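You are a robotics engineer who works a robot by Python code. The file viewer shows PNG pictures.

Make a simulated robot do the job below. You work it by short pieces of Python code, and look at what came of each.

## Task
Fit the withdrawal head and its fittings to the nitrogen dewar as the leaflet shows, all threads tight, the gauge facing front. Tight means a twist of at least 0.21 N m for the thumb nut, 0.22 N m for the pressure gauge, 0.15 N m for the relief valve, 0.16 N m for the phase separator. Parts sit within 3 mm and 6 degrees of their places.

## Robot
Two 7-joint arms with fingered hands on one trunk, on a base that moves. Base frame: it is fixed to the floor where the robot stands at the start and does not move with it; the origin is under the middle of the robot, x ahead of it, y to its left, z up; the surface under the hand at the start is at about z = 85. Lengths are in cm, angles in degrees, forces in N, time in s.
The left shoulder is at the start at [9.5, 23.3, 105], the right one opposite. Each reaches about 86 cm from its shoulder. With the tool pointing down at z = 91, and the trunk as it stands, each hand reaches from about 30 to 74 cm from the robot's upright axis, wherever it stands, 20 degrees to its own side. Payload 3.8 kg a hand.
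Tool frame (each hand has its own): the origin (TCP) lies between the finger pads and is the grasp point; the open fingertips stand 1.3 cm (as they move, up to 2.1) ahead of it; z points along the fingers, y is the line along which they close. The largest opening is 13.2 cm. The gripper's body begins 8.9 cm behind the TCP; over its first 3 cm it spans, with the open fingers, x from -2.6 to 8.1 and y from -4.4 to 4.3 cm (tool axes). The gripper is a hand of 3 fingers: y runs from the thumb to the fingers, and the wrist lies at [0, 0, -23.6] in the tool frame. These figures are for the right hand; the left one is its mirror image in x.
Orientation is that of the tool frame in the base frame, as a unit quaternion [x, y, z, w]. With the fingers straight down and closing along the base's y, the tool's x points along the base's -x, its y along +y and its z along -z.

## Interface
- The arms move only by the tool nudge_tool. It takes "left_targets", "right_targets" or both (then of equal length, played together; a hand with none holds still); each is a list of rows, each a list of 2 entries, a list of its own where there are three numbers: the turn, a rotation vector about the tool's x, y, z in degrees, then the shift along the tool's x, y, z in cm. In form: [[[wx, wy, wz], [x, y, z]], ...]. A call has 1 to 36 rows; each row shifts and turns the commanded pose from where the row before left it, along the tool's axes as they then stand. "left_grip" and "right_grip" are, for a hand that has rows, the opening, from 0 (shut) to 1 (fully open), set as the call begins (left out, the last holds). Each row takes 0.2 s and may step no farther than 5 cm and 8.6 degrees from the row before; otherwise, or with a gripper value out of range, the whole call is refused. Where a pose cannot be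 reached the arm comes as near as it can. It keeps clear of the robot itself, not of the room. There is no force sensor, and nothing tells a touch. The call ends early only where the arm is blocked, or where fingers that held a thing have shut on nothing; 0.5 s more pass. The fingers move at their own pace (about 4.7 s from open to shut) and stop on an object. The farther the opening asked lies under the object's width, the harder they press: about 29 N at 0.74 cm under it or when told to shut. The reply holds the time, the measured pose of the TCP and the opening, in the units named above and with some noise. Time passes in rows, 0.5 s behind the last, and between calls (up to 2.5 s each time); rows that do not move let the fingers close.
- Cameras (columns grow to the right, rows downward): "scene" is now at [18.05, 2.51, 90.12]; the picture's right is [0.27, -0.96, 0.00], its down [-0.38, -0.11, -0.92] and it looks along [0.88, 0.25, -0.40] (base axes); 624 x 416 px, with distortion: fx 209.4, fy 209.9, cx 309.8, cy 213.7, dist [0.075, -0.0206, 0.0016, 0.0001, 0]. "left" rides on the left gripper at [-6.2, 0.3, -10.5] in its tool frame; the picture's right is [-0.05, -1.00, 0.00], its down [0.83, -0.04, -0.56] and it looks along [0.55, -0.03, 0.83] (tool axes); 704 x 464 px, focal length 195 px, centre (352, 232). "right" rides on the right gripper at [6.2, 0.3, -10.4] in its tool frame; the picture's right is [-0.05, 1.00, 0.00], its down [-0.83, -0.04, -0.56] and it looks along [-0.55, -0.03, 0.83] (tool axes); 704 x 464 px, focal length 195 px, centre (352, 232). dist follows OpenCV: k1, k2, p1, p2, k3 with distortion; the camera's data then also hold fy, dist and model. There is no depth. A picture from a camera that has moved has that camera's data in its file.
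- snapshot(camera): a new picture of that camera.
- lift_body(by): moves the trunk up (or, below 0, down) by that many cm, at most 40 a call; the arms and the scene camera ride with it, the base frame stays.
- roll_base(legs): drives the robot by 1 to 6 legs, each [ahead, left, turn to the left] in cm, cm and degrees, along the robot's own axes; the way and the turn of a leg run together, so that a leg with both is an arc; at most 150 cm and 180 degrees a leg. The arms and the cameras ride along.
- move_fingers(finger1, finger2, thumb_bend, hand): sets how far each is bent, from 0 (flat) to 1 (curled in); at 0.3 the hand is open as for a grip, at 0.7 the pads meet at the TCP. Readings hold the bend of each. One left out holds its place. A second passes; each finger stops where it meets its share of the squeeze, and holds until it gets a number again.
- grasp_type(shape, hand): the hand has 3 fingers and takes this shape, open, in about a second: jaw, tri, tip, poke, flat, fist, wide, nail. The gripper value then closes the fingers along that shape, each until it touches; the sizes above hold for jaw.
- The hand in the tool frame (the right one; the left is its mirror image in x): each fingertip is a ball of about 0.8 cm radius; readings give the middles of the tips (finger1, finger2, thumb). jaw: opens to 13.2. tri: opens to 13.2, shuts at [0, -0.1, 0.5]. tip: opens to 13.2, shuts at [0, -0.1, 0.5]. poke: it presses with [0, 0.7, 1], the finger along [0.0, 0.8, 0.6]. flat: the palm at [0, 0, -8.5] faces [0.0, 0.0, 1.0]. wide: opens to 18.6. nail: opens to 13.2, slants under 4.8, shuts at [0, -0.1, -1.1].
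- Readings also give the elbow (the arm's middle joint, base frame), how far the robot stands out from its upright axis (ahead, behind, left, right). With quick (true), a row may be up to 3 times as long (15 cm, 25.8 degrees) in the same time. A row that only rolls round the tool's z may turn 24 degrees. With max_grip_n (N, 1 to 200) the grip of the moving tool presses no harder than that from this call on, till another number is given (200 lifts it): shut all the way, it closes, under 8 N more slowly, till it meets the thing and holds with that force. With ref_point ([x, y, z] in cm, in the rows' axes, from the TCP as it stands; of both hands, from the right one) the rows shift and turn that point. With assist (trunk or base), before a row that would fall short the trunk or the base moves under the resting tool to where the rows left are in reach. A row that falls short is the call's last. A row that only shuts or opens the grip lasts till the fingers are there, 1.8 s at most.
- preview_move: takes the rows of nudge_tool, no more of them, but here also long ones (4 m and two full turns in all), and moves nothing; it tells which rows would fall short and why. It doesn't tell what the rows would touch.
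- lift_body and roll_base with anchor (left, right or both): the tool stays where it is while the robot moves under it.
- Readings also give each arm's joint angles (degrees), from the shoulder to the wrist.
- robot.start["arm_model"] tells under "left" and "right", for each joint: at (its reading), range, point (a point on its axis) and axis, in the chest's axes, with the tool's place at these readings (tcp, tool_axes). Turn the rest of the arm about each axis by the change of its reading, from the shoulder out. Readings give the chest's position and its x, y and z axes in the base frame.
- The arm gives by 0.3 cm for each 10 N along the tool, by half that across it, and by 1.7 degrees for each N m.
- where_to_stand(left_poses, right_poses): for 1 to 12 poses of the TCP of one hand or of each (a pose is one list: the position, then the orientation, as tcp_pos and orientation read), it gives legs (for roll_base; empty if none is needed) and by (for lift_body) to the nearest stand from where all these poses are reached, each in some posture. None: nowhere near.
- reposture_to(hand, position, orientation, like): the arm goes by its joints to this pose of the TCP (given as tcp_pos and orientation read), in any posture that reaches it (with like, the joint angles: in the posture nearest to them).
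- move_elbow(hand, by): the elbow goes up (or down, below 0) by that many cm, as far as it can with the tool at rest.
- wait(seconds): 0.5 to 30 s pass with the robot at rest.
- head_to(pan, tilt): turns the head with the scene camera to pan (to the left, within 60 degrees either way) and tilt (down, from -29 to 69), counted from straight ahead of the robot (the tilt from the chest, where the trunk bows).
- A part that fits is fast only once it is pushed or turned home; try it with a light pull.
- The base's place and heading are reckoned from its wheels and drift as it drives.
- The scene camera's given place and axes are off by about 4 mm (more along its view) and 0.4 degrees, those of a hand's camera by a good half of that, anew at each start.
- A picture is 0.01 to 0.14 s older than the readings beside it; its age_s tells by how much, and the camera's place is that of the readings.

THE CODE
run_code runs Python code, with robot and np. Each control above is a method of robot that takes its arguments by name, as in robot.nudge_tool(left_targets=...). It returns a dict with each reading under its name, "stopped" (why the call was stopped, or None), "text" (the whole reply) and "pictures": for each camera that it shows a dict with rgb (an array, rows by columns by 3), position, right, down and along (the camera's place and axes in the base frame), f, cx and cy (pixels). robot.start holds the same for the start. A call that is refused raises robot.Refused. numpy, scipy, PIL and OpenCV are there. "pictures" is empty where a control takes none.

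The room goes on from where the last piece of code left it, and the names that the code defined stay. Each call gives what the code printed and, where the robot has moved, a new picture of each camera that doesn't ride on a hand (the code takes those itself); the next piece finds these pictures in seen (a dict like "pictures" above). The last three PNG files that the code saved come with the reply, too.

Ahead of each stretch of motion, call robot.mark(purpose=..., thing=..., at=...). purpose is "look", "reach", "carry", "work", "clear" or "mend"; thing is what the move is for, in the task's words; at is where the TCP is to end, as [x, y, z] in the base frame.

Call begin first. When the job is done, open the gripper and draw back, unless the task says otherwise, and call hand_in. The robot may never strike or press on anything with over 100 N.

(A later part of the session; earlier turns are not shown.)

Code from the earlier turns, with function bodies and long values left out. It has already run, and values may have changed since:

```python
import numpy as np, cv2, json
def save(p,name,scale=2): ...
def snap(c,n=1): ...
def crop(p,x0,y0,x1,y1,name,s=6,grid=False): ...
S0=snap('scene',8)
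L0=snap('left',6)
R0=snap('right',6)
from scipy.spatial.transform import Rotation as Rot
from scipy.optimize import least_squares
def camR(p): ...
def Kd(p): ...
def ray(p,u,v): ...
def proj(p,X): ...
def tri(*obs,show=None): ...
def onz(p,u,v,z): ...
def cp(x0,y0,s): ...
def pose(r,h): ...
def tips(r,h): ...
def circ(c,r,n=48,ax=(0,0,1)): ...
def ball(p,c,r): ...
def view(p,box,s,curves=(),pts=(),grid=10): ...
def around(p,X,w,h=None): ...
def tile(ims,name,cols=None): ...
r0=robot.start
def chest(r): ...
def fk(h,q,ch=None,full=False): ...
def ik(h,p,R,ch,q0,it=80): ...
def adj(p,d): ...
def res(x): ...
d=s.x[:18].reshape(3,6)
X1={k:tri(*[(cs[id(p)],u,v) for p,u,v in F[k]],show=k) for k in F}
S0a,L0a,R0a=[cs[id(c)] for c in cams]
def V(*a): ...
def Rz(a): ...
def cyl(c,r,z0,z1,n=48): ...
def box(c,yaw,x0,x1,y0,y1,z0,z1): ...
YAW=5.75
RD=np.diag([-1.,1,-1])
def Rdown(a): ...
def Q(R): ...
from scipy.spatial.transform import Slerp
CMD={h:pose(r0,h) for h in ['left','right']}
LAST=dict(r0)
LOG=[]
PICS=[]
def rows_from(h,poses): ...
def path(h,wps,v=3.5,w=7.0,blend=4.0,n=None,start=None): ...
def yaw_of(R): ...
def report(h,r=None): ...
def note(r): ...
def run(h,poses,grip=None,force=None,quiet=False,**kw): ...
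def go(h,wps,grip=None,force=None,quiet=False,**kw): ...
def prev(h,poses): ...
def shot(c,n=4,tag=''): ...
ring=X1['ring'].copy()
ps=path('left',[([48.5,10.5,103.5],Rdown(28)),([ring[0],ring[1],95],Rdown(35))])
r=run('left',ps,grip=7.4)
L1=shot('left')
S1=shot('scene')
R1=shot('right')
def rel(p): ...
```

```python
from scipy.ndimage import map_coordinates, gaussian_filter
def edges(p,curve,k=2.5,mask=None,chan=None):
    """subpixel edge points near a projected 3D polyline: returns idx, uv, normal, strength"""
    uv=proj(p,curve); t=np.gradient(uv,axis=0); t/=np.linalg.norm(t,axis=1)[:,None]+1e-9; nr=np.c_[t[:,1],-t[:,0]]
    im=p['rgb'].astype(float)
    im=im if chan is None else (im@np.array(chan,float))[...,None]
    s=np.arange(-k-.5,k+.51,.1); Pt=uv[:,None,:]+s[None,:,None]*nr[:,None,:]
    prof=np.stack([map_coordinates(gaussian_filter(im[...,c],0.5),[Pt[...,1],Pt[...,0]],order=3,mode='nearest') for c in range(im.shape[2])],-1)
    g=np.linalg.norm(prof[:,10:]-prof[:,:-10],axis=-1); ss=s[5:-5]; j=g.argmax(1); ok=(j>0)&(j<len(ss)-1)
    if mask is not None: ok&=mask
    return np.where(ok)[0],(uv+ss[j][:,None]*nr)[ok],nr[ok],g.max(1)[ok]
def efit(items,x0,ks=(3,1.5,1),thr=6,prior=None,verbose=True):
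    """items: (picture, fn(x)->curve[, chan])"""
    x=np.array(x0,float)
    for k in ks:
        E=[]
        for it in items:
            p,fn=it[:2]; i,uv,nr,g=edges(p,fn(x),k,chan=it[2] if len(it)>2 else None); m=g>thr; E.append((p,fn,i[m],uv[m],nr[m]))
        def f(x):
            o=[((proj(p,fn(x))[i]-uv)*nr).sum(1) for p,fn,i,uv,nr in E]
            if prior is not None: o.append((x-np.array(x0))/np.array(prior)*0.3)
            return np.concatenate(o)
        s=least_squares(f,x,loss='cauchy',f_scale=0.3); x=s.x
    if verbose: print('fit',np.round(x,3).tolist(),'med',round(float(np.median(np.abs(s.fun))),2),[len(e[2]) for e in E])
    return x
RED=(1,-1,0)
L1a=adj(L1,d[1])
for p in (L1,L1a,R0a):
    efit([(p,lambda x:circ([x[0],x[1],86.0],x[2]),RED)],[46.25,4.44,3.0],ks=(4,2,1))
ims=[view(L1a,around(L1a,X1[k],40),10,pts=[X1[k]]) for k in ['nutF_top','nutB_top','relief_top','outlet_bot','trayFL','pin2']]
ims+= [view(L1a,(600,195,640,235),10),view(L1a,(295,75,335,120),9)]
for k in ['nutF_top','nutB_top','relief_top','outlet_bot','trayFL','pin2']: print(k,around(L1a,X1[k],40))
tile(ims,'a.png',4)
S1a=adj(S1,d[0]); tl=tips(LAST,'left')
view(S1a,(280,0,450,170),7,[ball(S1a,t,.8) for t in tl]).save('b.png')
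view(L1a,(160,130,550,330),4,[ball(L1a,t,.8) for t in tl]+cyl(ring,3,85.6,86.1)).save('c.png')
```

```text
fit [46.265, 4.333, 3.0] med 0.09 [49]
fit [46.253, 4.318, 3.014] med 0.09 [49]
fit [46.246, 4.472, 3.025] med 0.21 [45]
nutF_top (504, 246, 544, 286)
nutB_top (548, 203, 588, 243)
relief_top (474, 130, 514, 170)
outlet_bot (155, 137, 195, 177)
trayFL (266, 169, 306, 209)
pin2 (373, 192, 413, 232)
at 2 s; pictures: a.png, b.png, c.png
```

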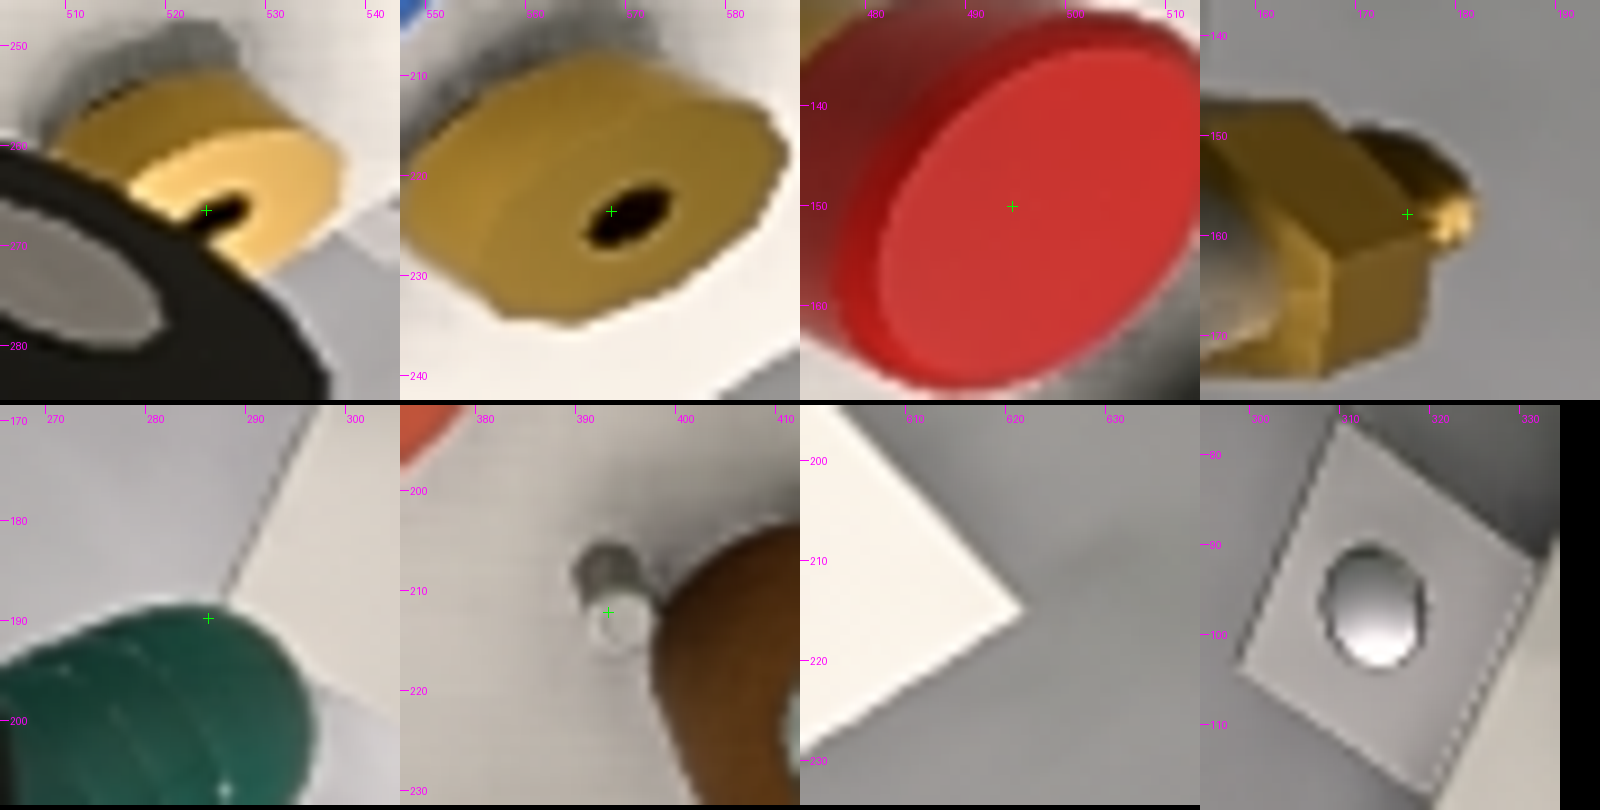

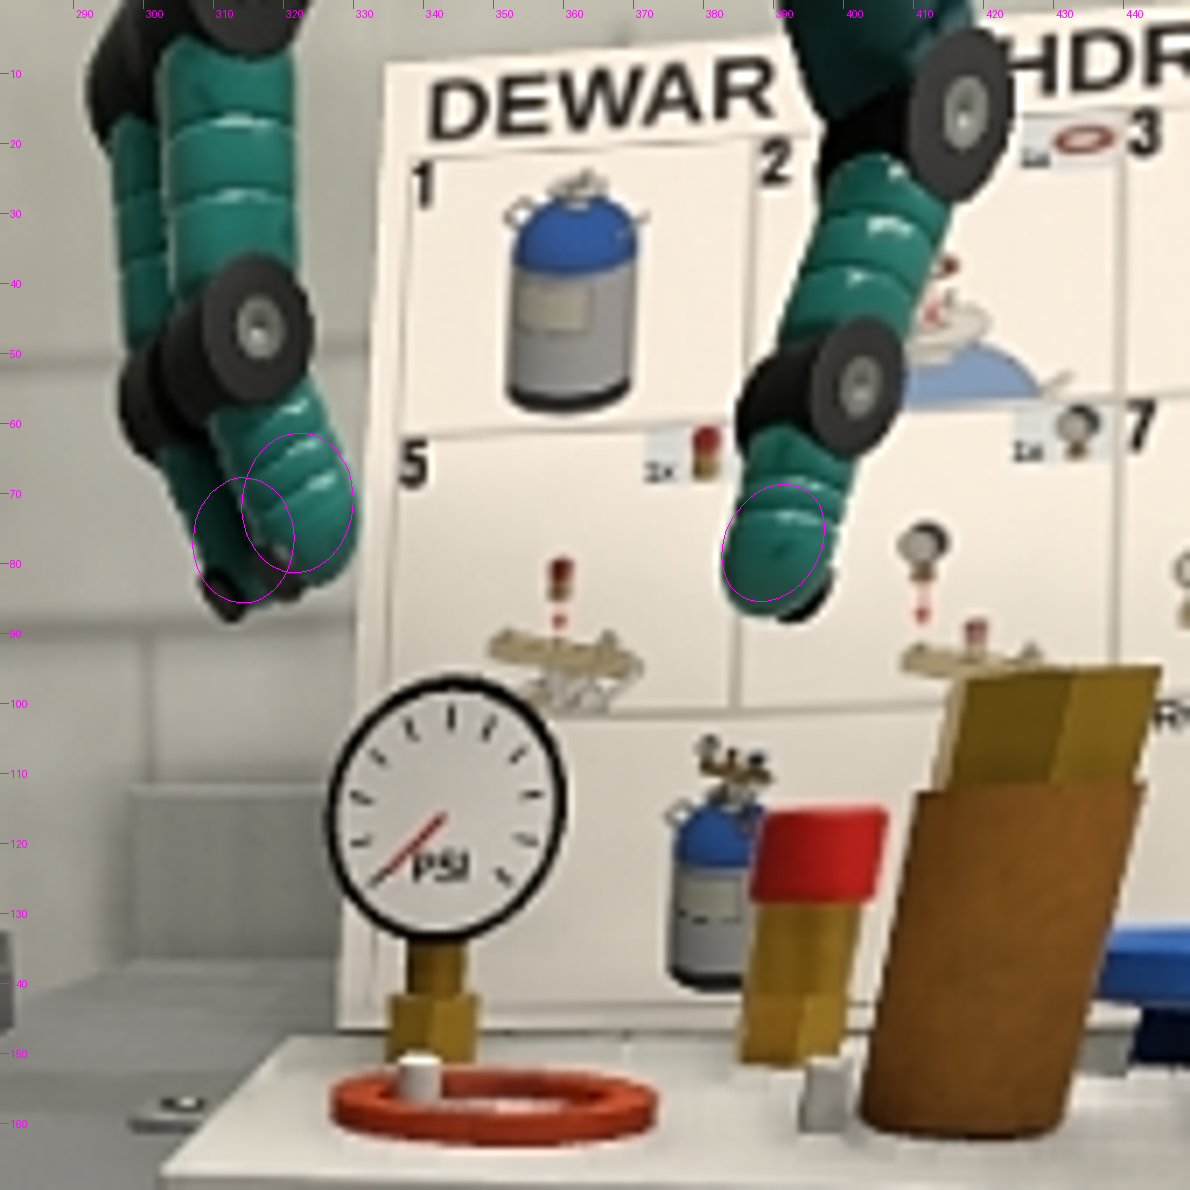

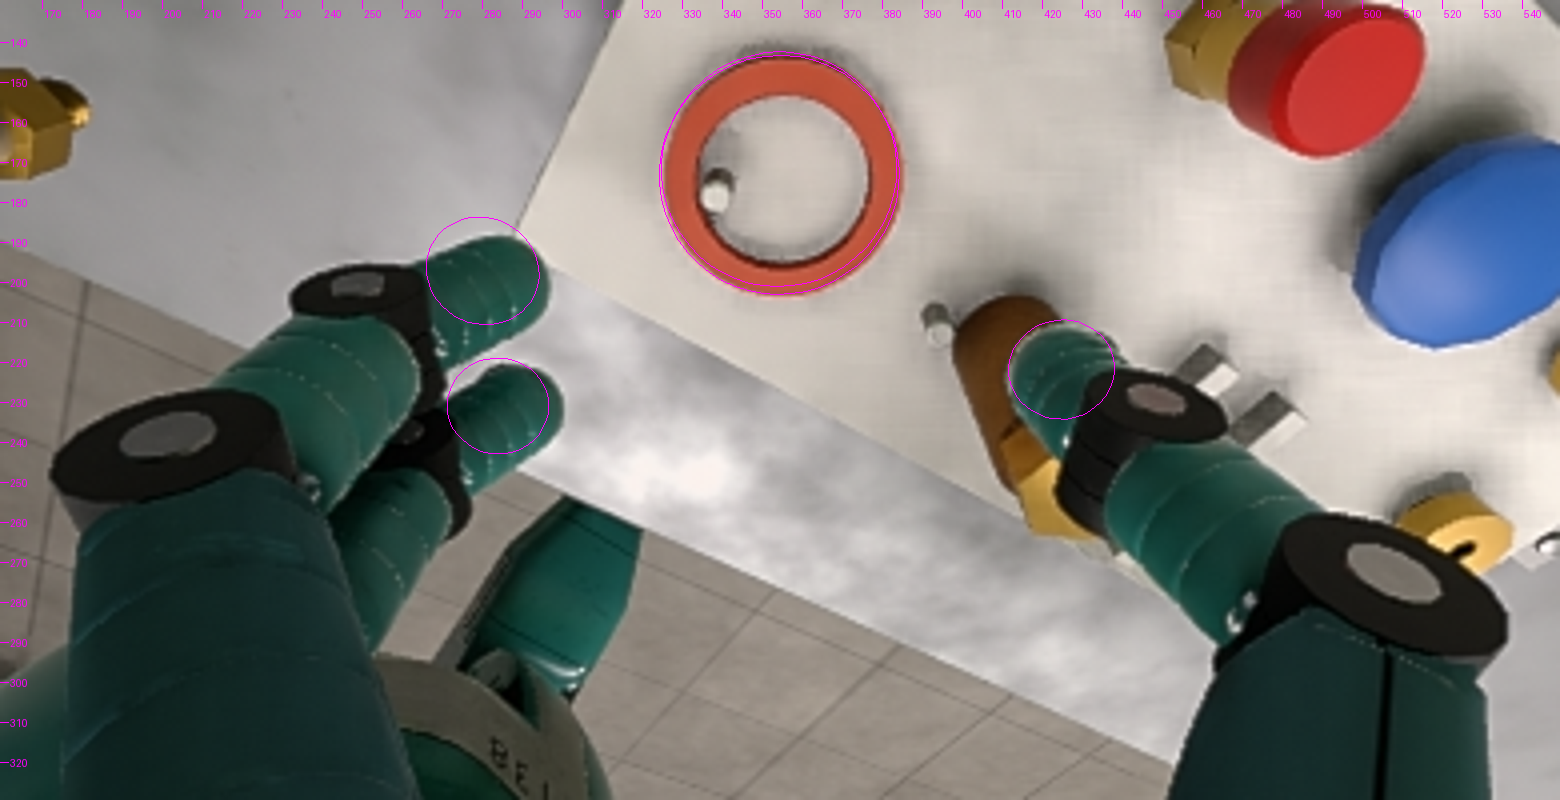

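```python
r=go('left',[([46.36,4.36,87.25],None)],v=2.0)
L2=shot('left'); S2=shot('scene'); L2a=adj(L2,d[1]); S2a=adj(S2,d[0]); tl=tips(LAST,'left'); print(tl, rel(L2)[0])
efit([(L2a,lambda x:circ([x[0],x[1],x[2]],3.0),RED)],[46.25,4.44,86.0],ks=(5,2,1))
view(S2a,(290,110,420,180),11,[ball(S2a,t,.8) for t in tl]).save('b.png')
view(L2a,(240,140,470,290),6,[ball(L2a,t,.8) for t in tl]+cyl(ring,3,85.6,86.1)).save('c.png')
```

```text
t=4.1 left p=[46.17  4.3  87.34] yaw=35.2 dp=[-0.19 -0.06  0.09] dR=[ 0.18 -0.18  0.17] w=7.3 q=[130.2, 51.9, -85.3, 106.9, -75.5, 83.3, 27.1] elb=[38.88, 33.19, 113.68]
[[44.53  8.63 86.79]
 [42.53  7.33 86.88]
 [48.8   0.52 86.95]] [ -6.23   0.51 -10.37]
fit [46.337, 4.397, 86.231] med 0.1 [49]
at 4 s; pictures: scene, b.png, c.png
```

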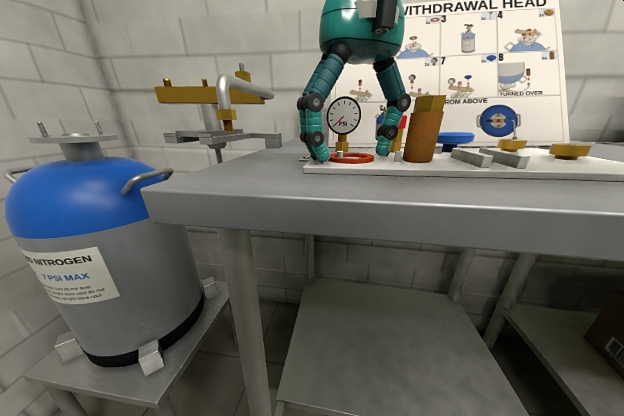

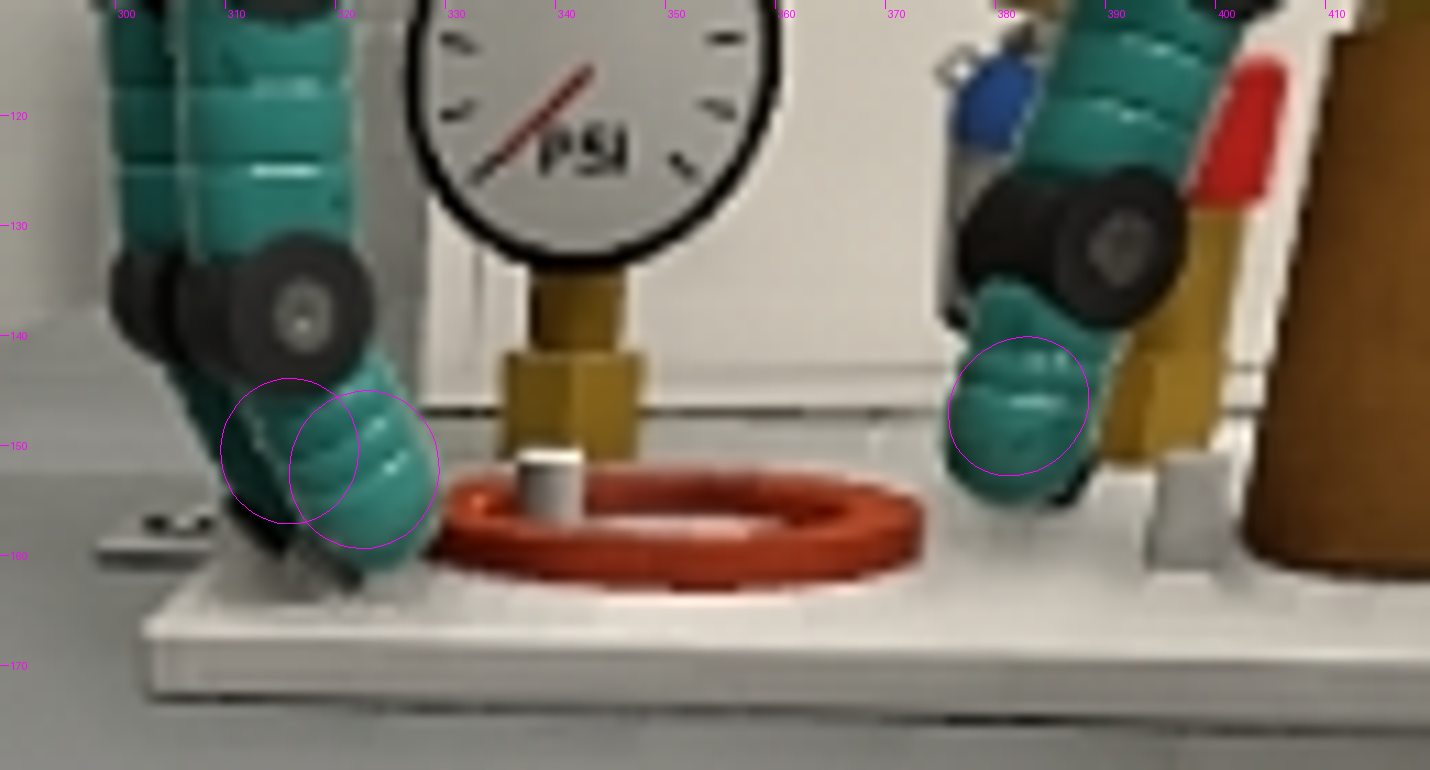

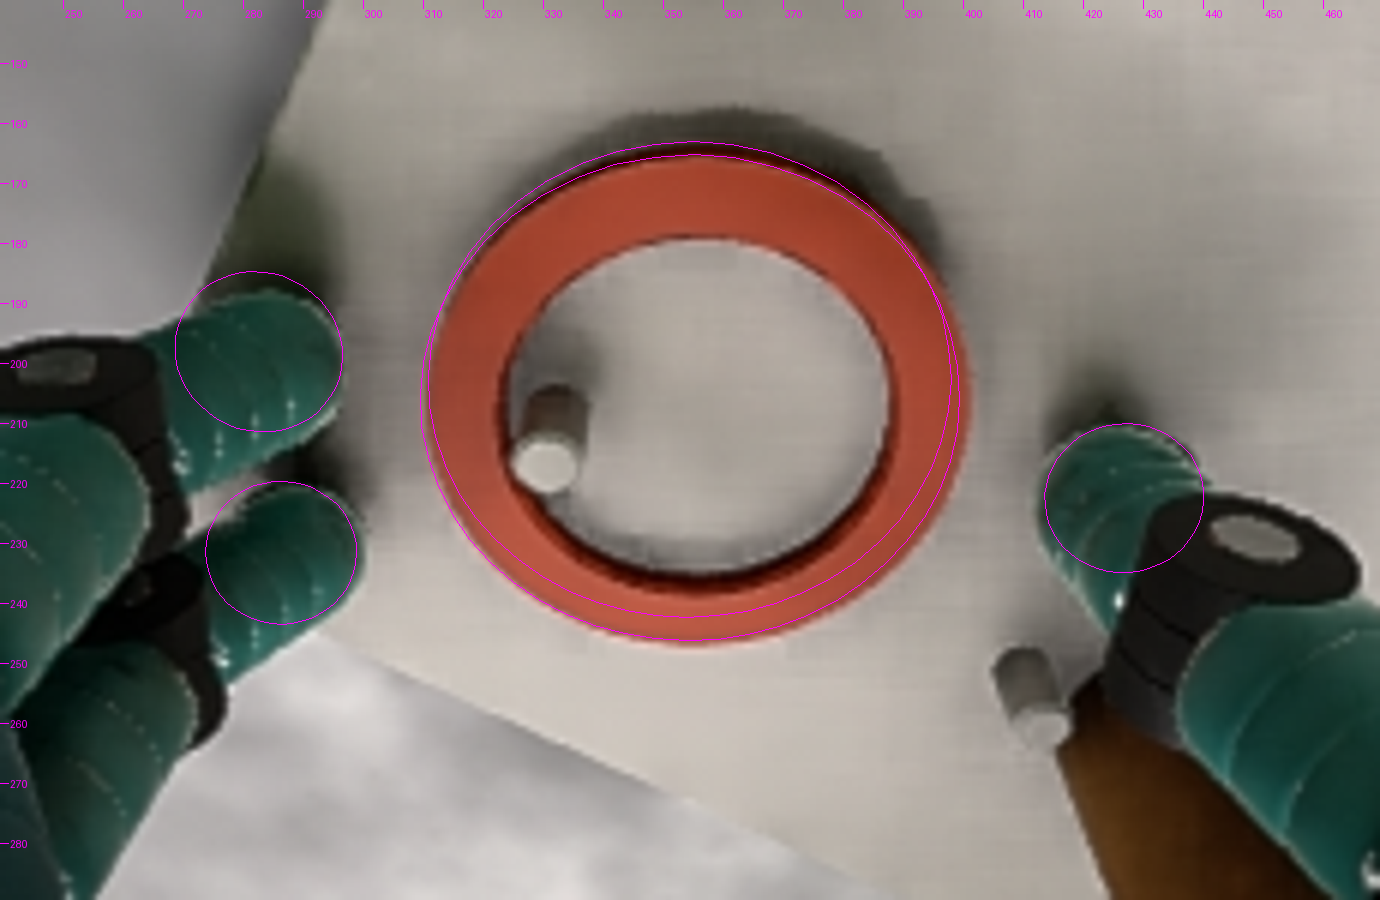

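```python
def relc(p):
    t,R=p['cmd'][p['cam']]; return R.T@(p['position']-t), np.degrees(Rot.from_matrix(R.T@camR(p)).as_rotvec())
for p in (L0,L1,L2): print(relc(p))
def shift(h,dx=0,dy=0,dz=0,**kw): return go(h,[(CMD[h][0]+V(dx,dy,dz),None)],**kw)
def hold(h,n=1,grip=None,force=None,quiet=False): return run(h,[CMD[h]]*n,grip,force,quiet)
shift('left',.24,.15,-.27)
r=hold('left',1,grip=0,force=6); print(r['left_fingertips'])
L3=shot('left'); S3=shot('scene'); L3a=adj(L3,d[1]); S3a=adj(S3,d[0]); print(relc(L3))
view(S3a,(290,110,420,180),11).save('b.png'); view(L3a,(240,140,470,290),6).save('c.png')
```

```text
(array([ -6.02,   0.48, -10.33]), array([-25.89,  27.39, -90.14]))
(array([ -6.09,   0.51, -10.47]), array([-25.87,  27.04, -90.3 ]))
(array([ -5.99,   0.58, -10.49]), array([-25.86,  27.01, -90.14]))
t=4.8 left p=[46.43  4.37 87.12] yaw=35.3 dp=[-0.17 -0.14  0.14] dR=[0.22 0.07 0.28] w=7.33 q=[130.0, 52.0, -85.3, 106.4, -75.6, 83.3, 26.4] elb=[39.01, 33.11, 113.63]
t=6.7 left p=[46.45  4.55 87.21] yaw=35.2 dp=[-0.15  0.04  0.23] dR=[-0.11 -0.03  0.17] w=4.85 q=[129.9, 52.3, -85.2, 106.6, -75.6, 83.1, 26.4] elb=[39.04, 33.4, 113.94]
[[-1.2, 3.47, 0.48], [1.19, 3.4, 0.5], [0.03, -3.14, 0.34]]
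(array([ -6.05,   0.57, -10.79]), array([-25.72,  27.42, -90.17]))
at 7 s; pictures: scene, b.png, c.png
```

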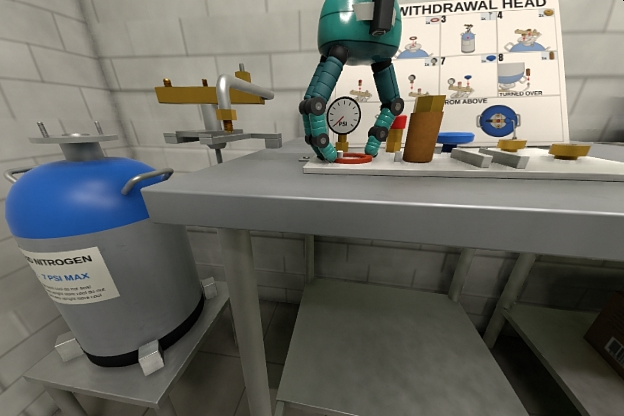

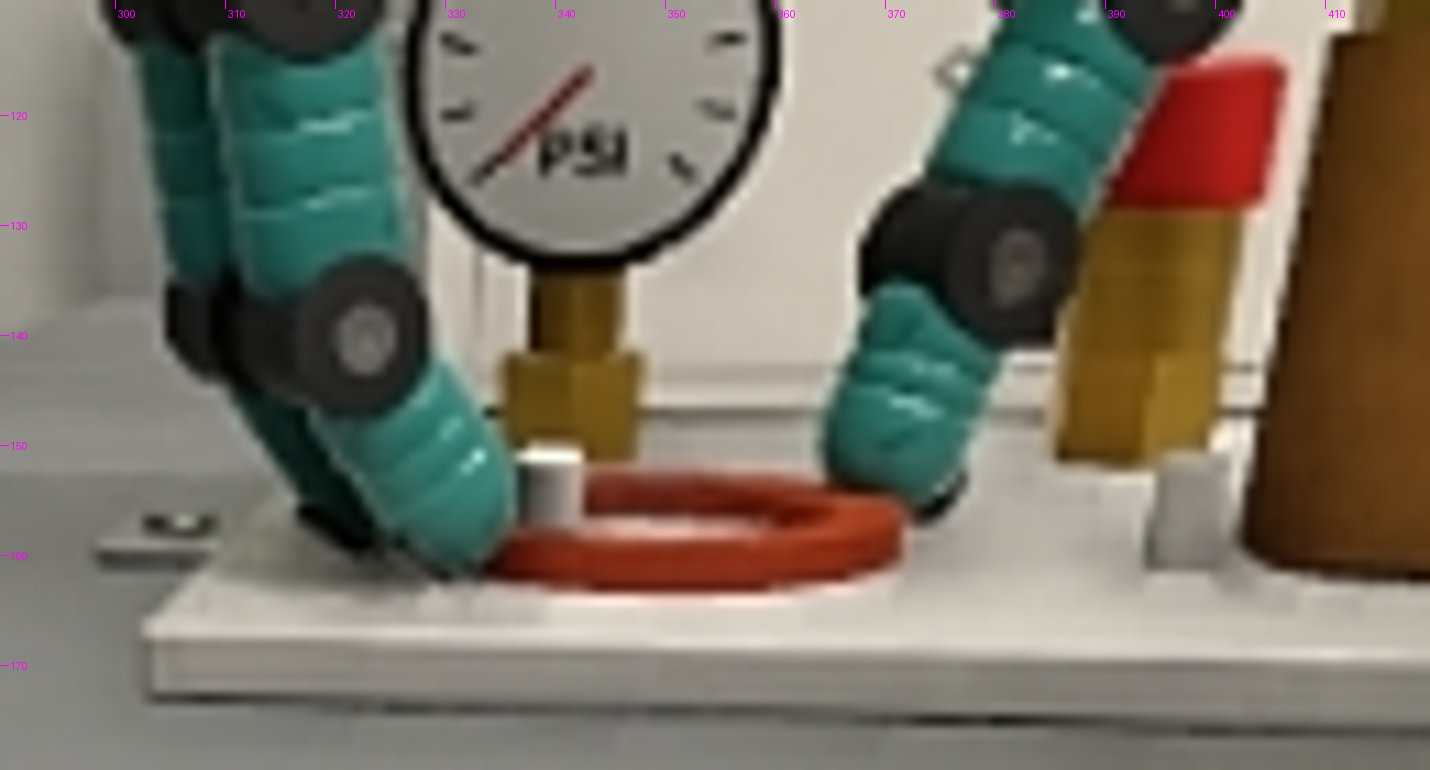

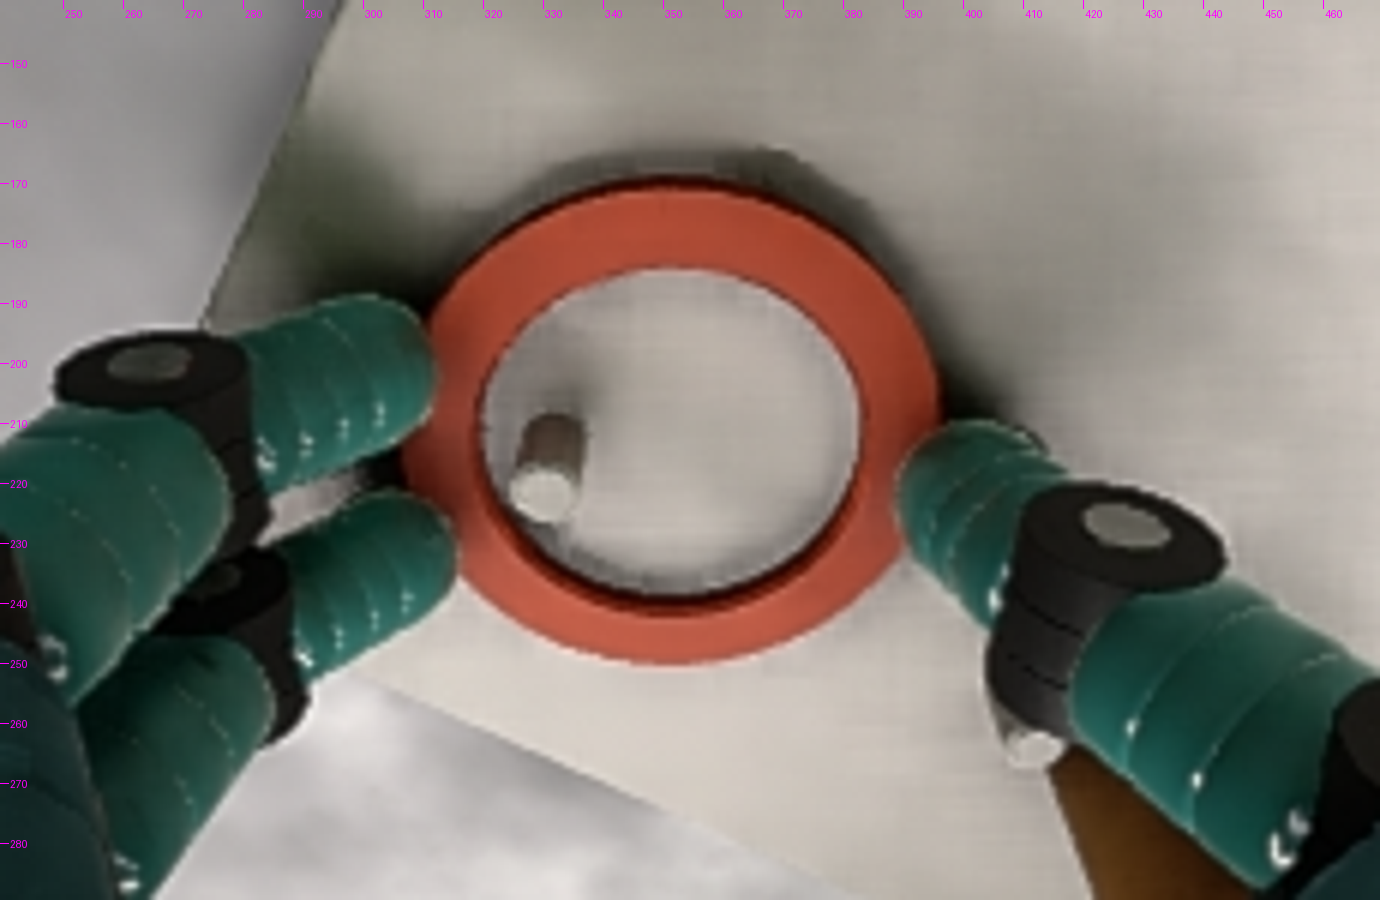

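```python
robot.mark(purpose='carry',thing='gasket',at=[52.9,63.8,88.3])
r=shift('left',dz=2.0,v=0.8); print(r['left_fingertips'])
L4=shot('left'); S4=shot('scene'); print(relc(L4))
view(S4,(290,100,420,180),11).save('b.png'); view(L4,(240,140,470,290),6).save('c.png')
```

```text
t: 7.8
left_tcp_pos: [46.62, 4.5, 88.84]
left_orientation: [-0.301, 0.954, -0.001, 0.0]
left_gripper_width: 3.17
left_shape: jaw
left_bend: [0.59, 0.6, 0.62]
left_fingertips: [[-1.22, 2.59, 0.46], [1.07, 2.49, 0.5], [0.09, -2.23, 0.46]]
left_joint angles: [131.1, 52.6, -84.2, 105.8, -74.1, 84.7, 25.7]
left_elbow: [38.92, 33.48, 114.32]
right_tcp_pos: [36.39, -8.28, 102.74]
right_orientation: [0.001, 1.0, -0.001, 0.0]
right_gripper_width: 13.2
right_shape: jaw
right_bend: [0.3, 0.3, 0.3]
right_fingertips: [[1.18, 7.39, 0.47], [-1.25, 7.4, 0.43], [0.04, -7.58, 0.36]]
right_joint angles: [124.6, 53.7, -45.3, 117.1, 118.3, -113.8, 10.7]
right_elbow: [38.58, -35.33, 113.16]
left joints allow a turn about the tool's z of: [200.0, -150.0]
trunk travel left (down, up): [-34.1, 14.0]
robot x, y, heading: [0.11, 0.21, 0.0]
stands out: [54.1, 28.0, 39.4, 42.1]
chest position: [4.81, 0.02, 104.06]
chest axes: [[0.8681, 0.0, -0.4964], [0.0, 1.0, 0.0], [0.4964, 0.0, 0.8681]]
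head pan, tilt: [15.5, 23.4]
stopped in row 4 (left hand): the held thing left the tool; the commanded pose is now the measured one
t=7.8 left p=[46.62  4.5  88.84] yaw=35.0 dp=[ 0.02 -0.01 -0.14] dR=[-0.11 -0.03  0.02] w=3.17 q=[131.1, 52.6, -84.2, 105.8, -74.1, 84.7, 25.7] elb=[38.92, 33.48, 114.32] STOP stopped in row 4 (left hand): the held thing left the tool; the commanded pose is now the measured one
Traceback (most recent call last):
  File "code16", line 3, in <module>
    r=shift('left',dz=2.0,v=0.8); print(r['left_fingertips'])
  File "code15", line 5, in shift
    def shift(h,dx=0,dy=0,dz=0,**kw): return go(h,[(CMD[h][0]+V(dx,dy,dz),None)],**kw)
                                             ~~^^^^^^^^^^^^^^^^^^^^^^^^^^^^^^^^^^^^^^^
  File "code11", line 43, in go
    def go(h,wps,grip=None,force=None,quiet=False,**kw): return run(h,path(h,wps,**kw),grip,force,quiet)
                                                                ~~~^^^^^^^^^^^^^^^^^^^^^^^^^^^^^^^^^^^^^
  File "code11", line 40, in run
    if r['stopped']: print(r['text']); report(h); raise RuntimeError('stopped')
                                                  ^^^^^^^^^^^^^^^^^^^^^^^^^^^^^
RuntimeError: stopped
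at 8 s; pictures: scene
```

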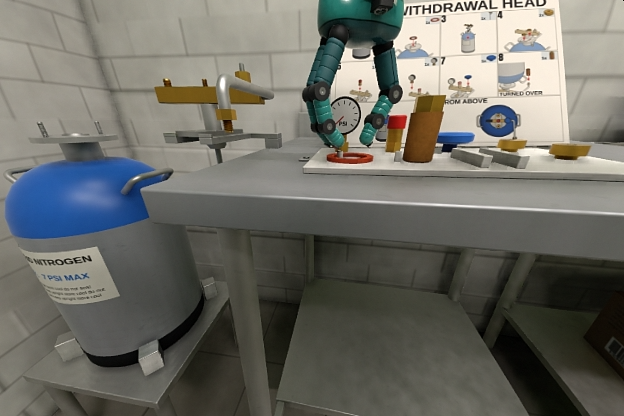

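```python
CMD['left']=pose(LAST,'left')
L4=shot('left'); S4=shot('scene'); R4=shot('right'); print(relc(L4),rel(L4)[0],rel(L3)[0])
L4a=adj(L4,d[1])
efit([(L4a,lambda x:circ([x[0],x[1],x[2]],3.0),RED)],[46.25,4.6,86.1],ks=(5,2,1))
view(S4,(270,0,440,180),7).save('b.png'); view(L4,(160,120,550,330),4).save('c.png'); view(R4,(340,170,560,380),5).save('a.png')
```

```text
(array([ -6.16,   0.5 , -10.27]), array([-25.8 ,  27.48, -90.18])) [ -6.16   0.5  -10.27] [ -6.15   0.42 -10.56]
fit [46.335, 4.351, 86.112] med 0.16 [31]
at 9 s; pictures: b.png, c.png, a.png
```

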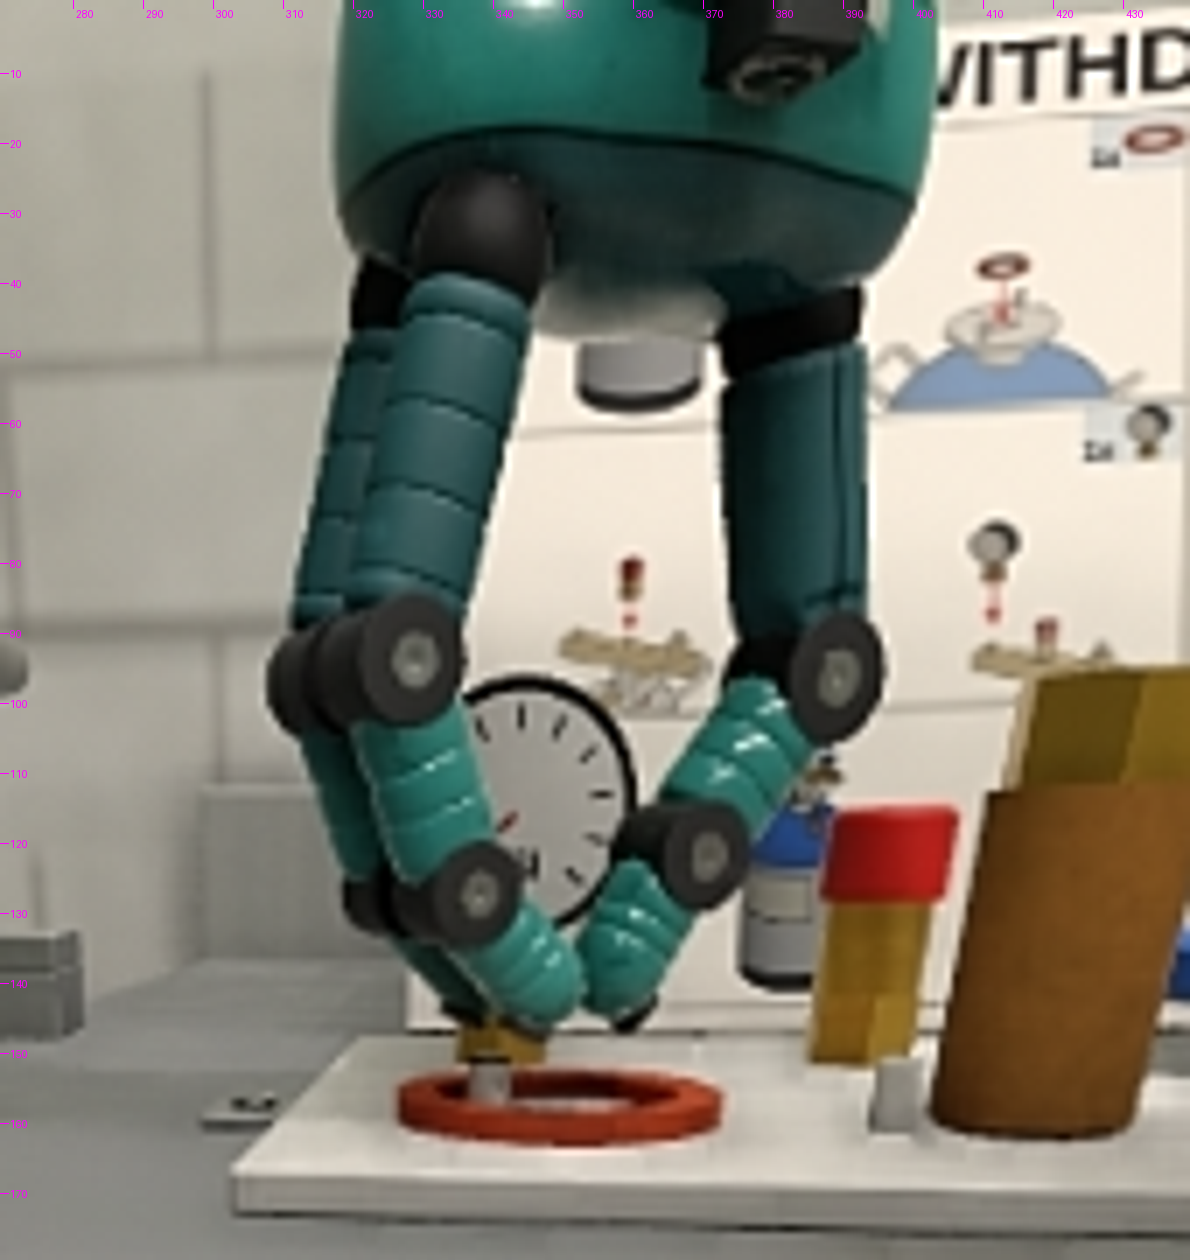

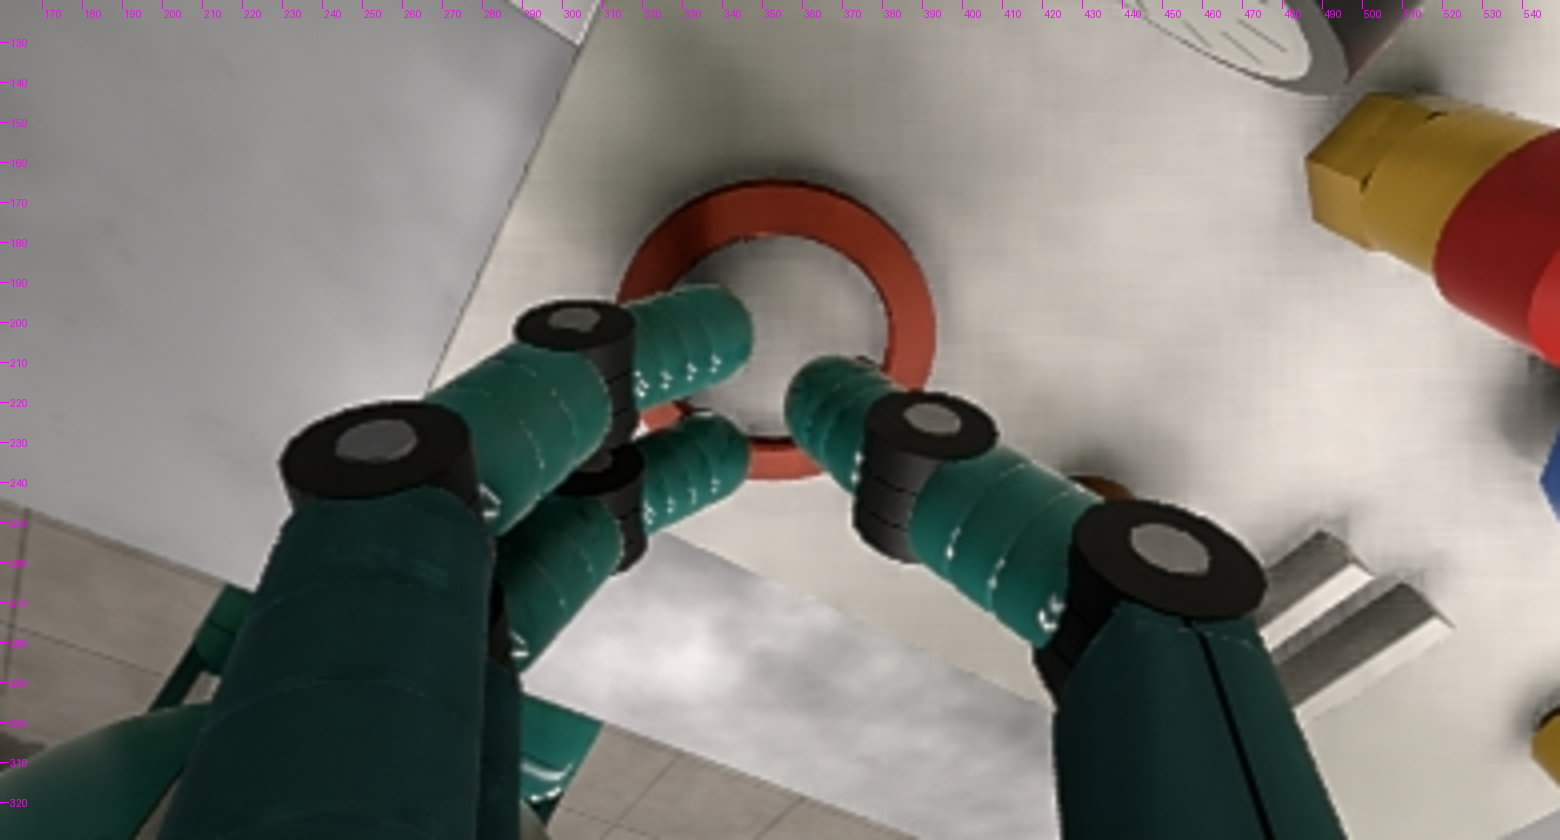

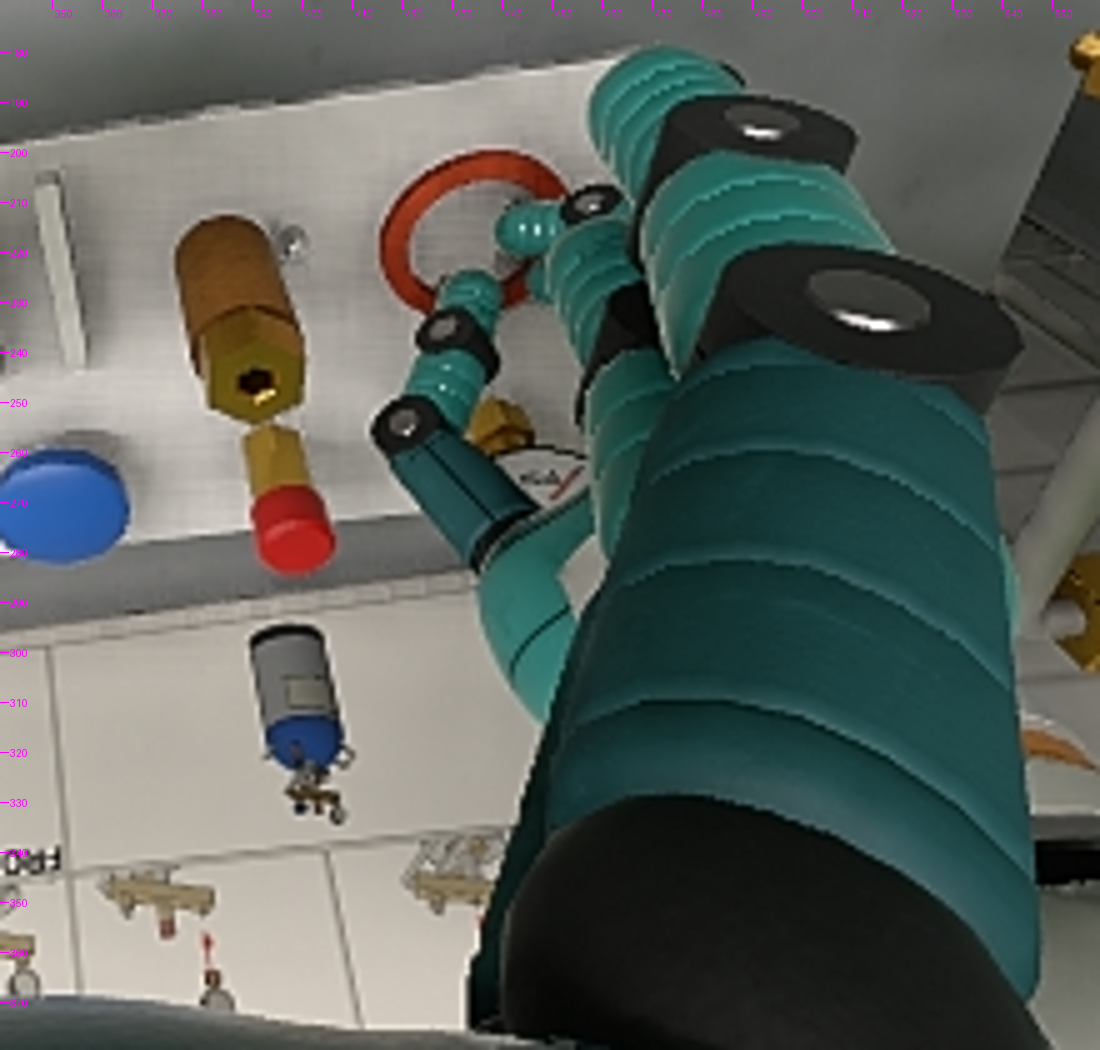

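```python
ringc=V(46.33,4.38,86.08)
ydir=Rdown(35)[:,1]
band=ringc-2.575*ydir
robot.mark(purpose='mend',thing='gasket',at=[band[0],band[1],85.6])
r=robot.grasp_type(shape='nail',hand='left'); note(r); print(r['left_fingertips'],r['left_gripper_width'],r['left_bend']); report('left')
```

```text
[[-1.2, 6.93, 0.7], [1.26, 6.84, 0.83], [-0.04, -7.17, 0.62]] 13.18 [0.33, 0.33, 0.31]
t=9.7 left p=[46.61  4.5  88.84] yaw=35.0 dp=[-0.01  0.    0.  ] dR=[0. 0. 0.] w=13.18 q=[131.1, 52.6, -84.2, 105.8, -74.1, 84.7, 25.7] elb=[38.92, 33.48, 114.32]
at 10 s; pictures: scene
```

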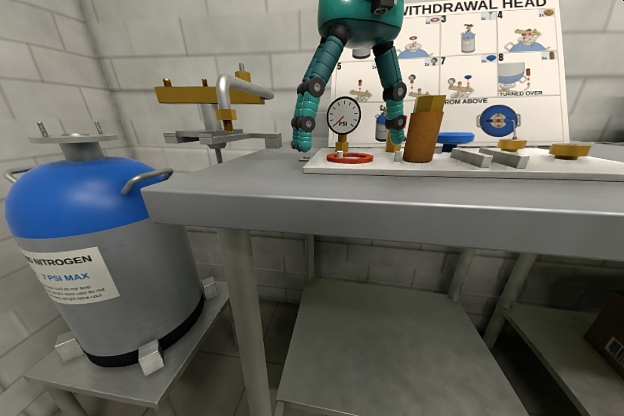

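```python
r=go('left',[([band[0],band[1],89.0],Rdown(35))],grip=1.9,force=200,n=18); print(r['left_fingertips'],r['left_bend'])
L5=shot('left'); S5=shot('scene'); R5=shot('right'); L5a=adj(L5,d[1]); S5a=adj(S5,d[0]); tl=tips(LAST,'left')
view(S5a,(290,60,440,180),9,[ball(S5a,t,.8) for t in tl]).save('b.png'); view(L5a,(200,130,500,330),5,[ball(L5a,t,.8) for t in tl]).save('c.png'); view(R5,(360,170,500,300),8).save('a.png')
```

```text
t=16.0 left p=[47.69  2.3  88.97] yaw=35.0 dp=[-0.12  0.03 -0.03] dR=[ 0.   -0.    0.02] w=1.85 q=[131.3, 48.3, -84.0, 100.5, -74.1, 85.4, 24.8] elb=[39.7, 30.92, 114.14]
[[-1.21, 1.85, -0.98], [1.23, 1.65, -1.1], [0.03, -1.9, -1.14]] [0.7, 0.7, 0.54]
at 16 s; pictures: scene, b.png, c.png, a.png
```

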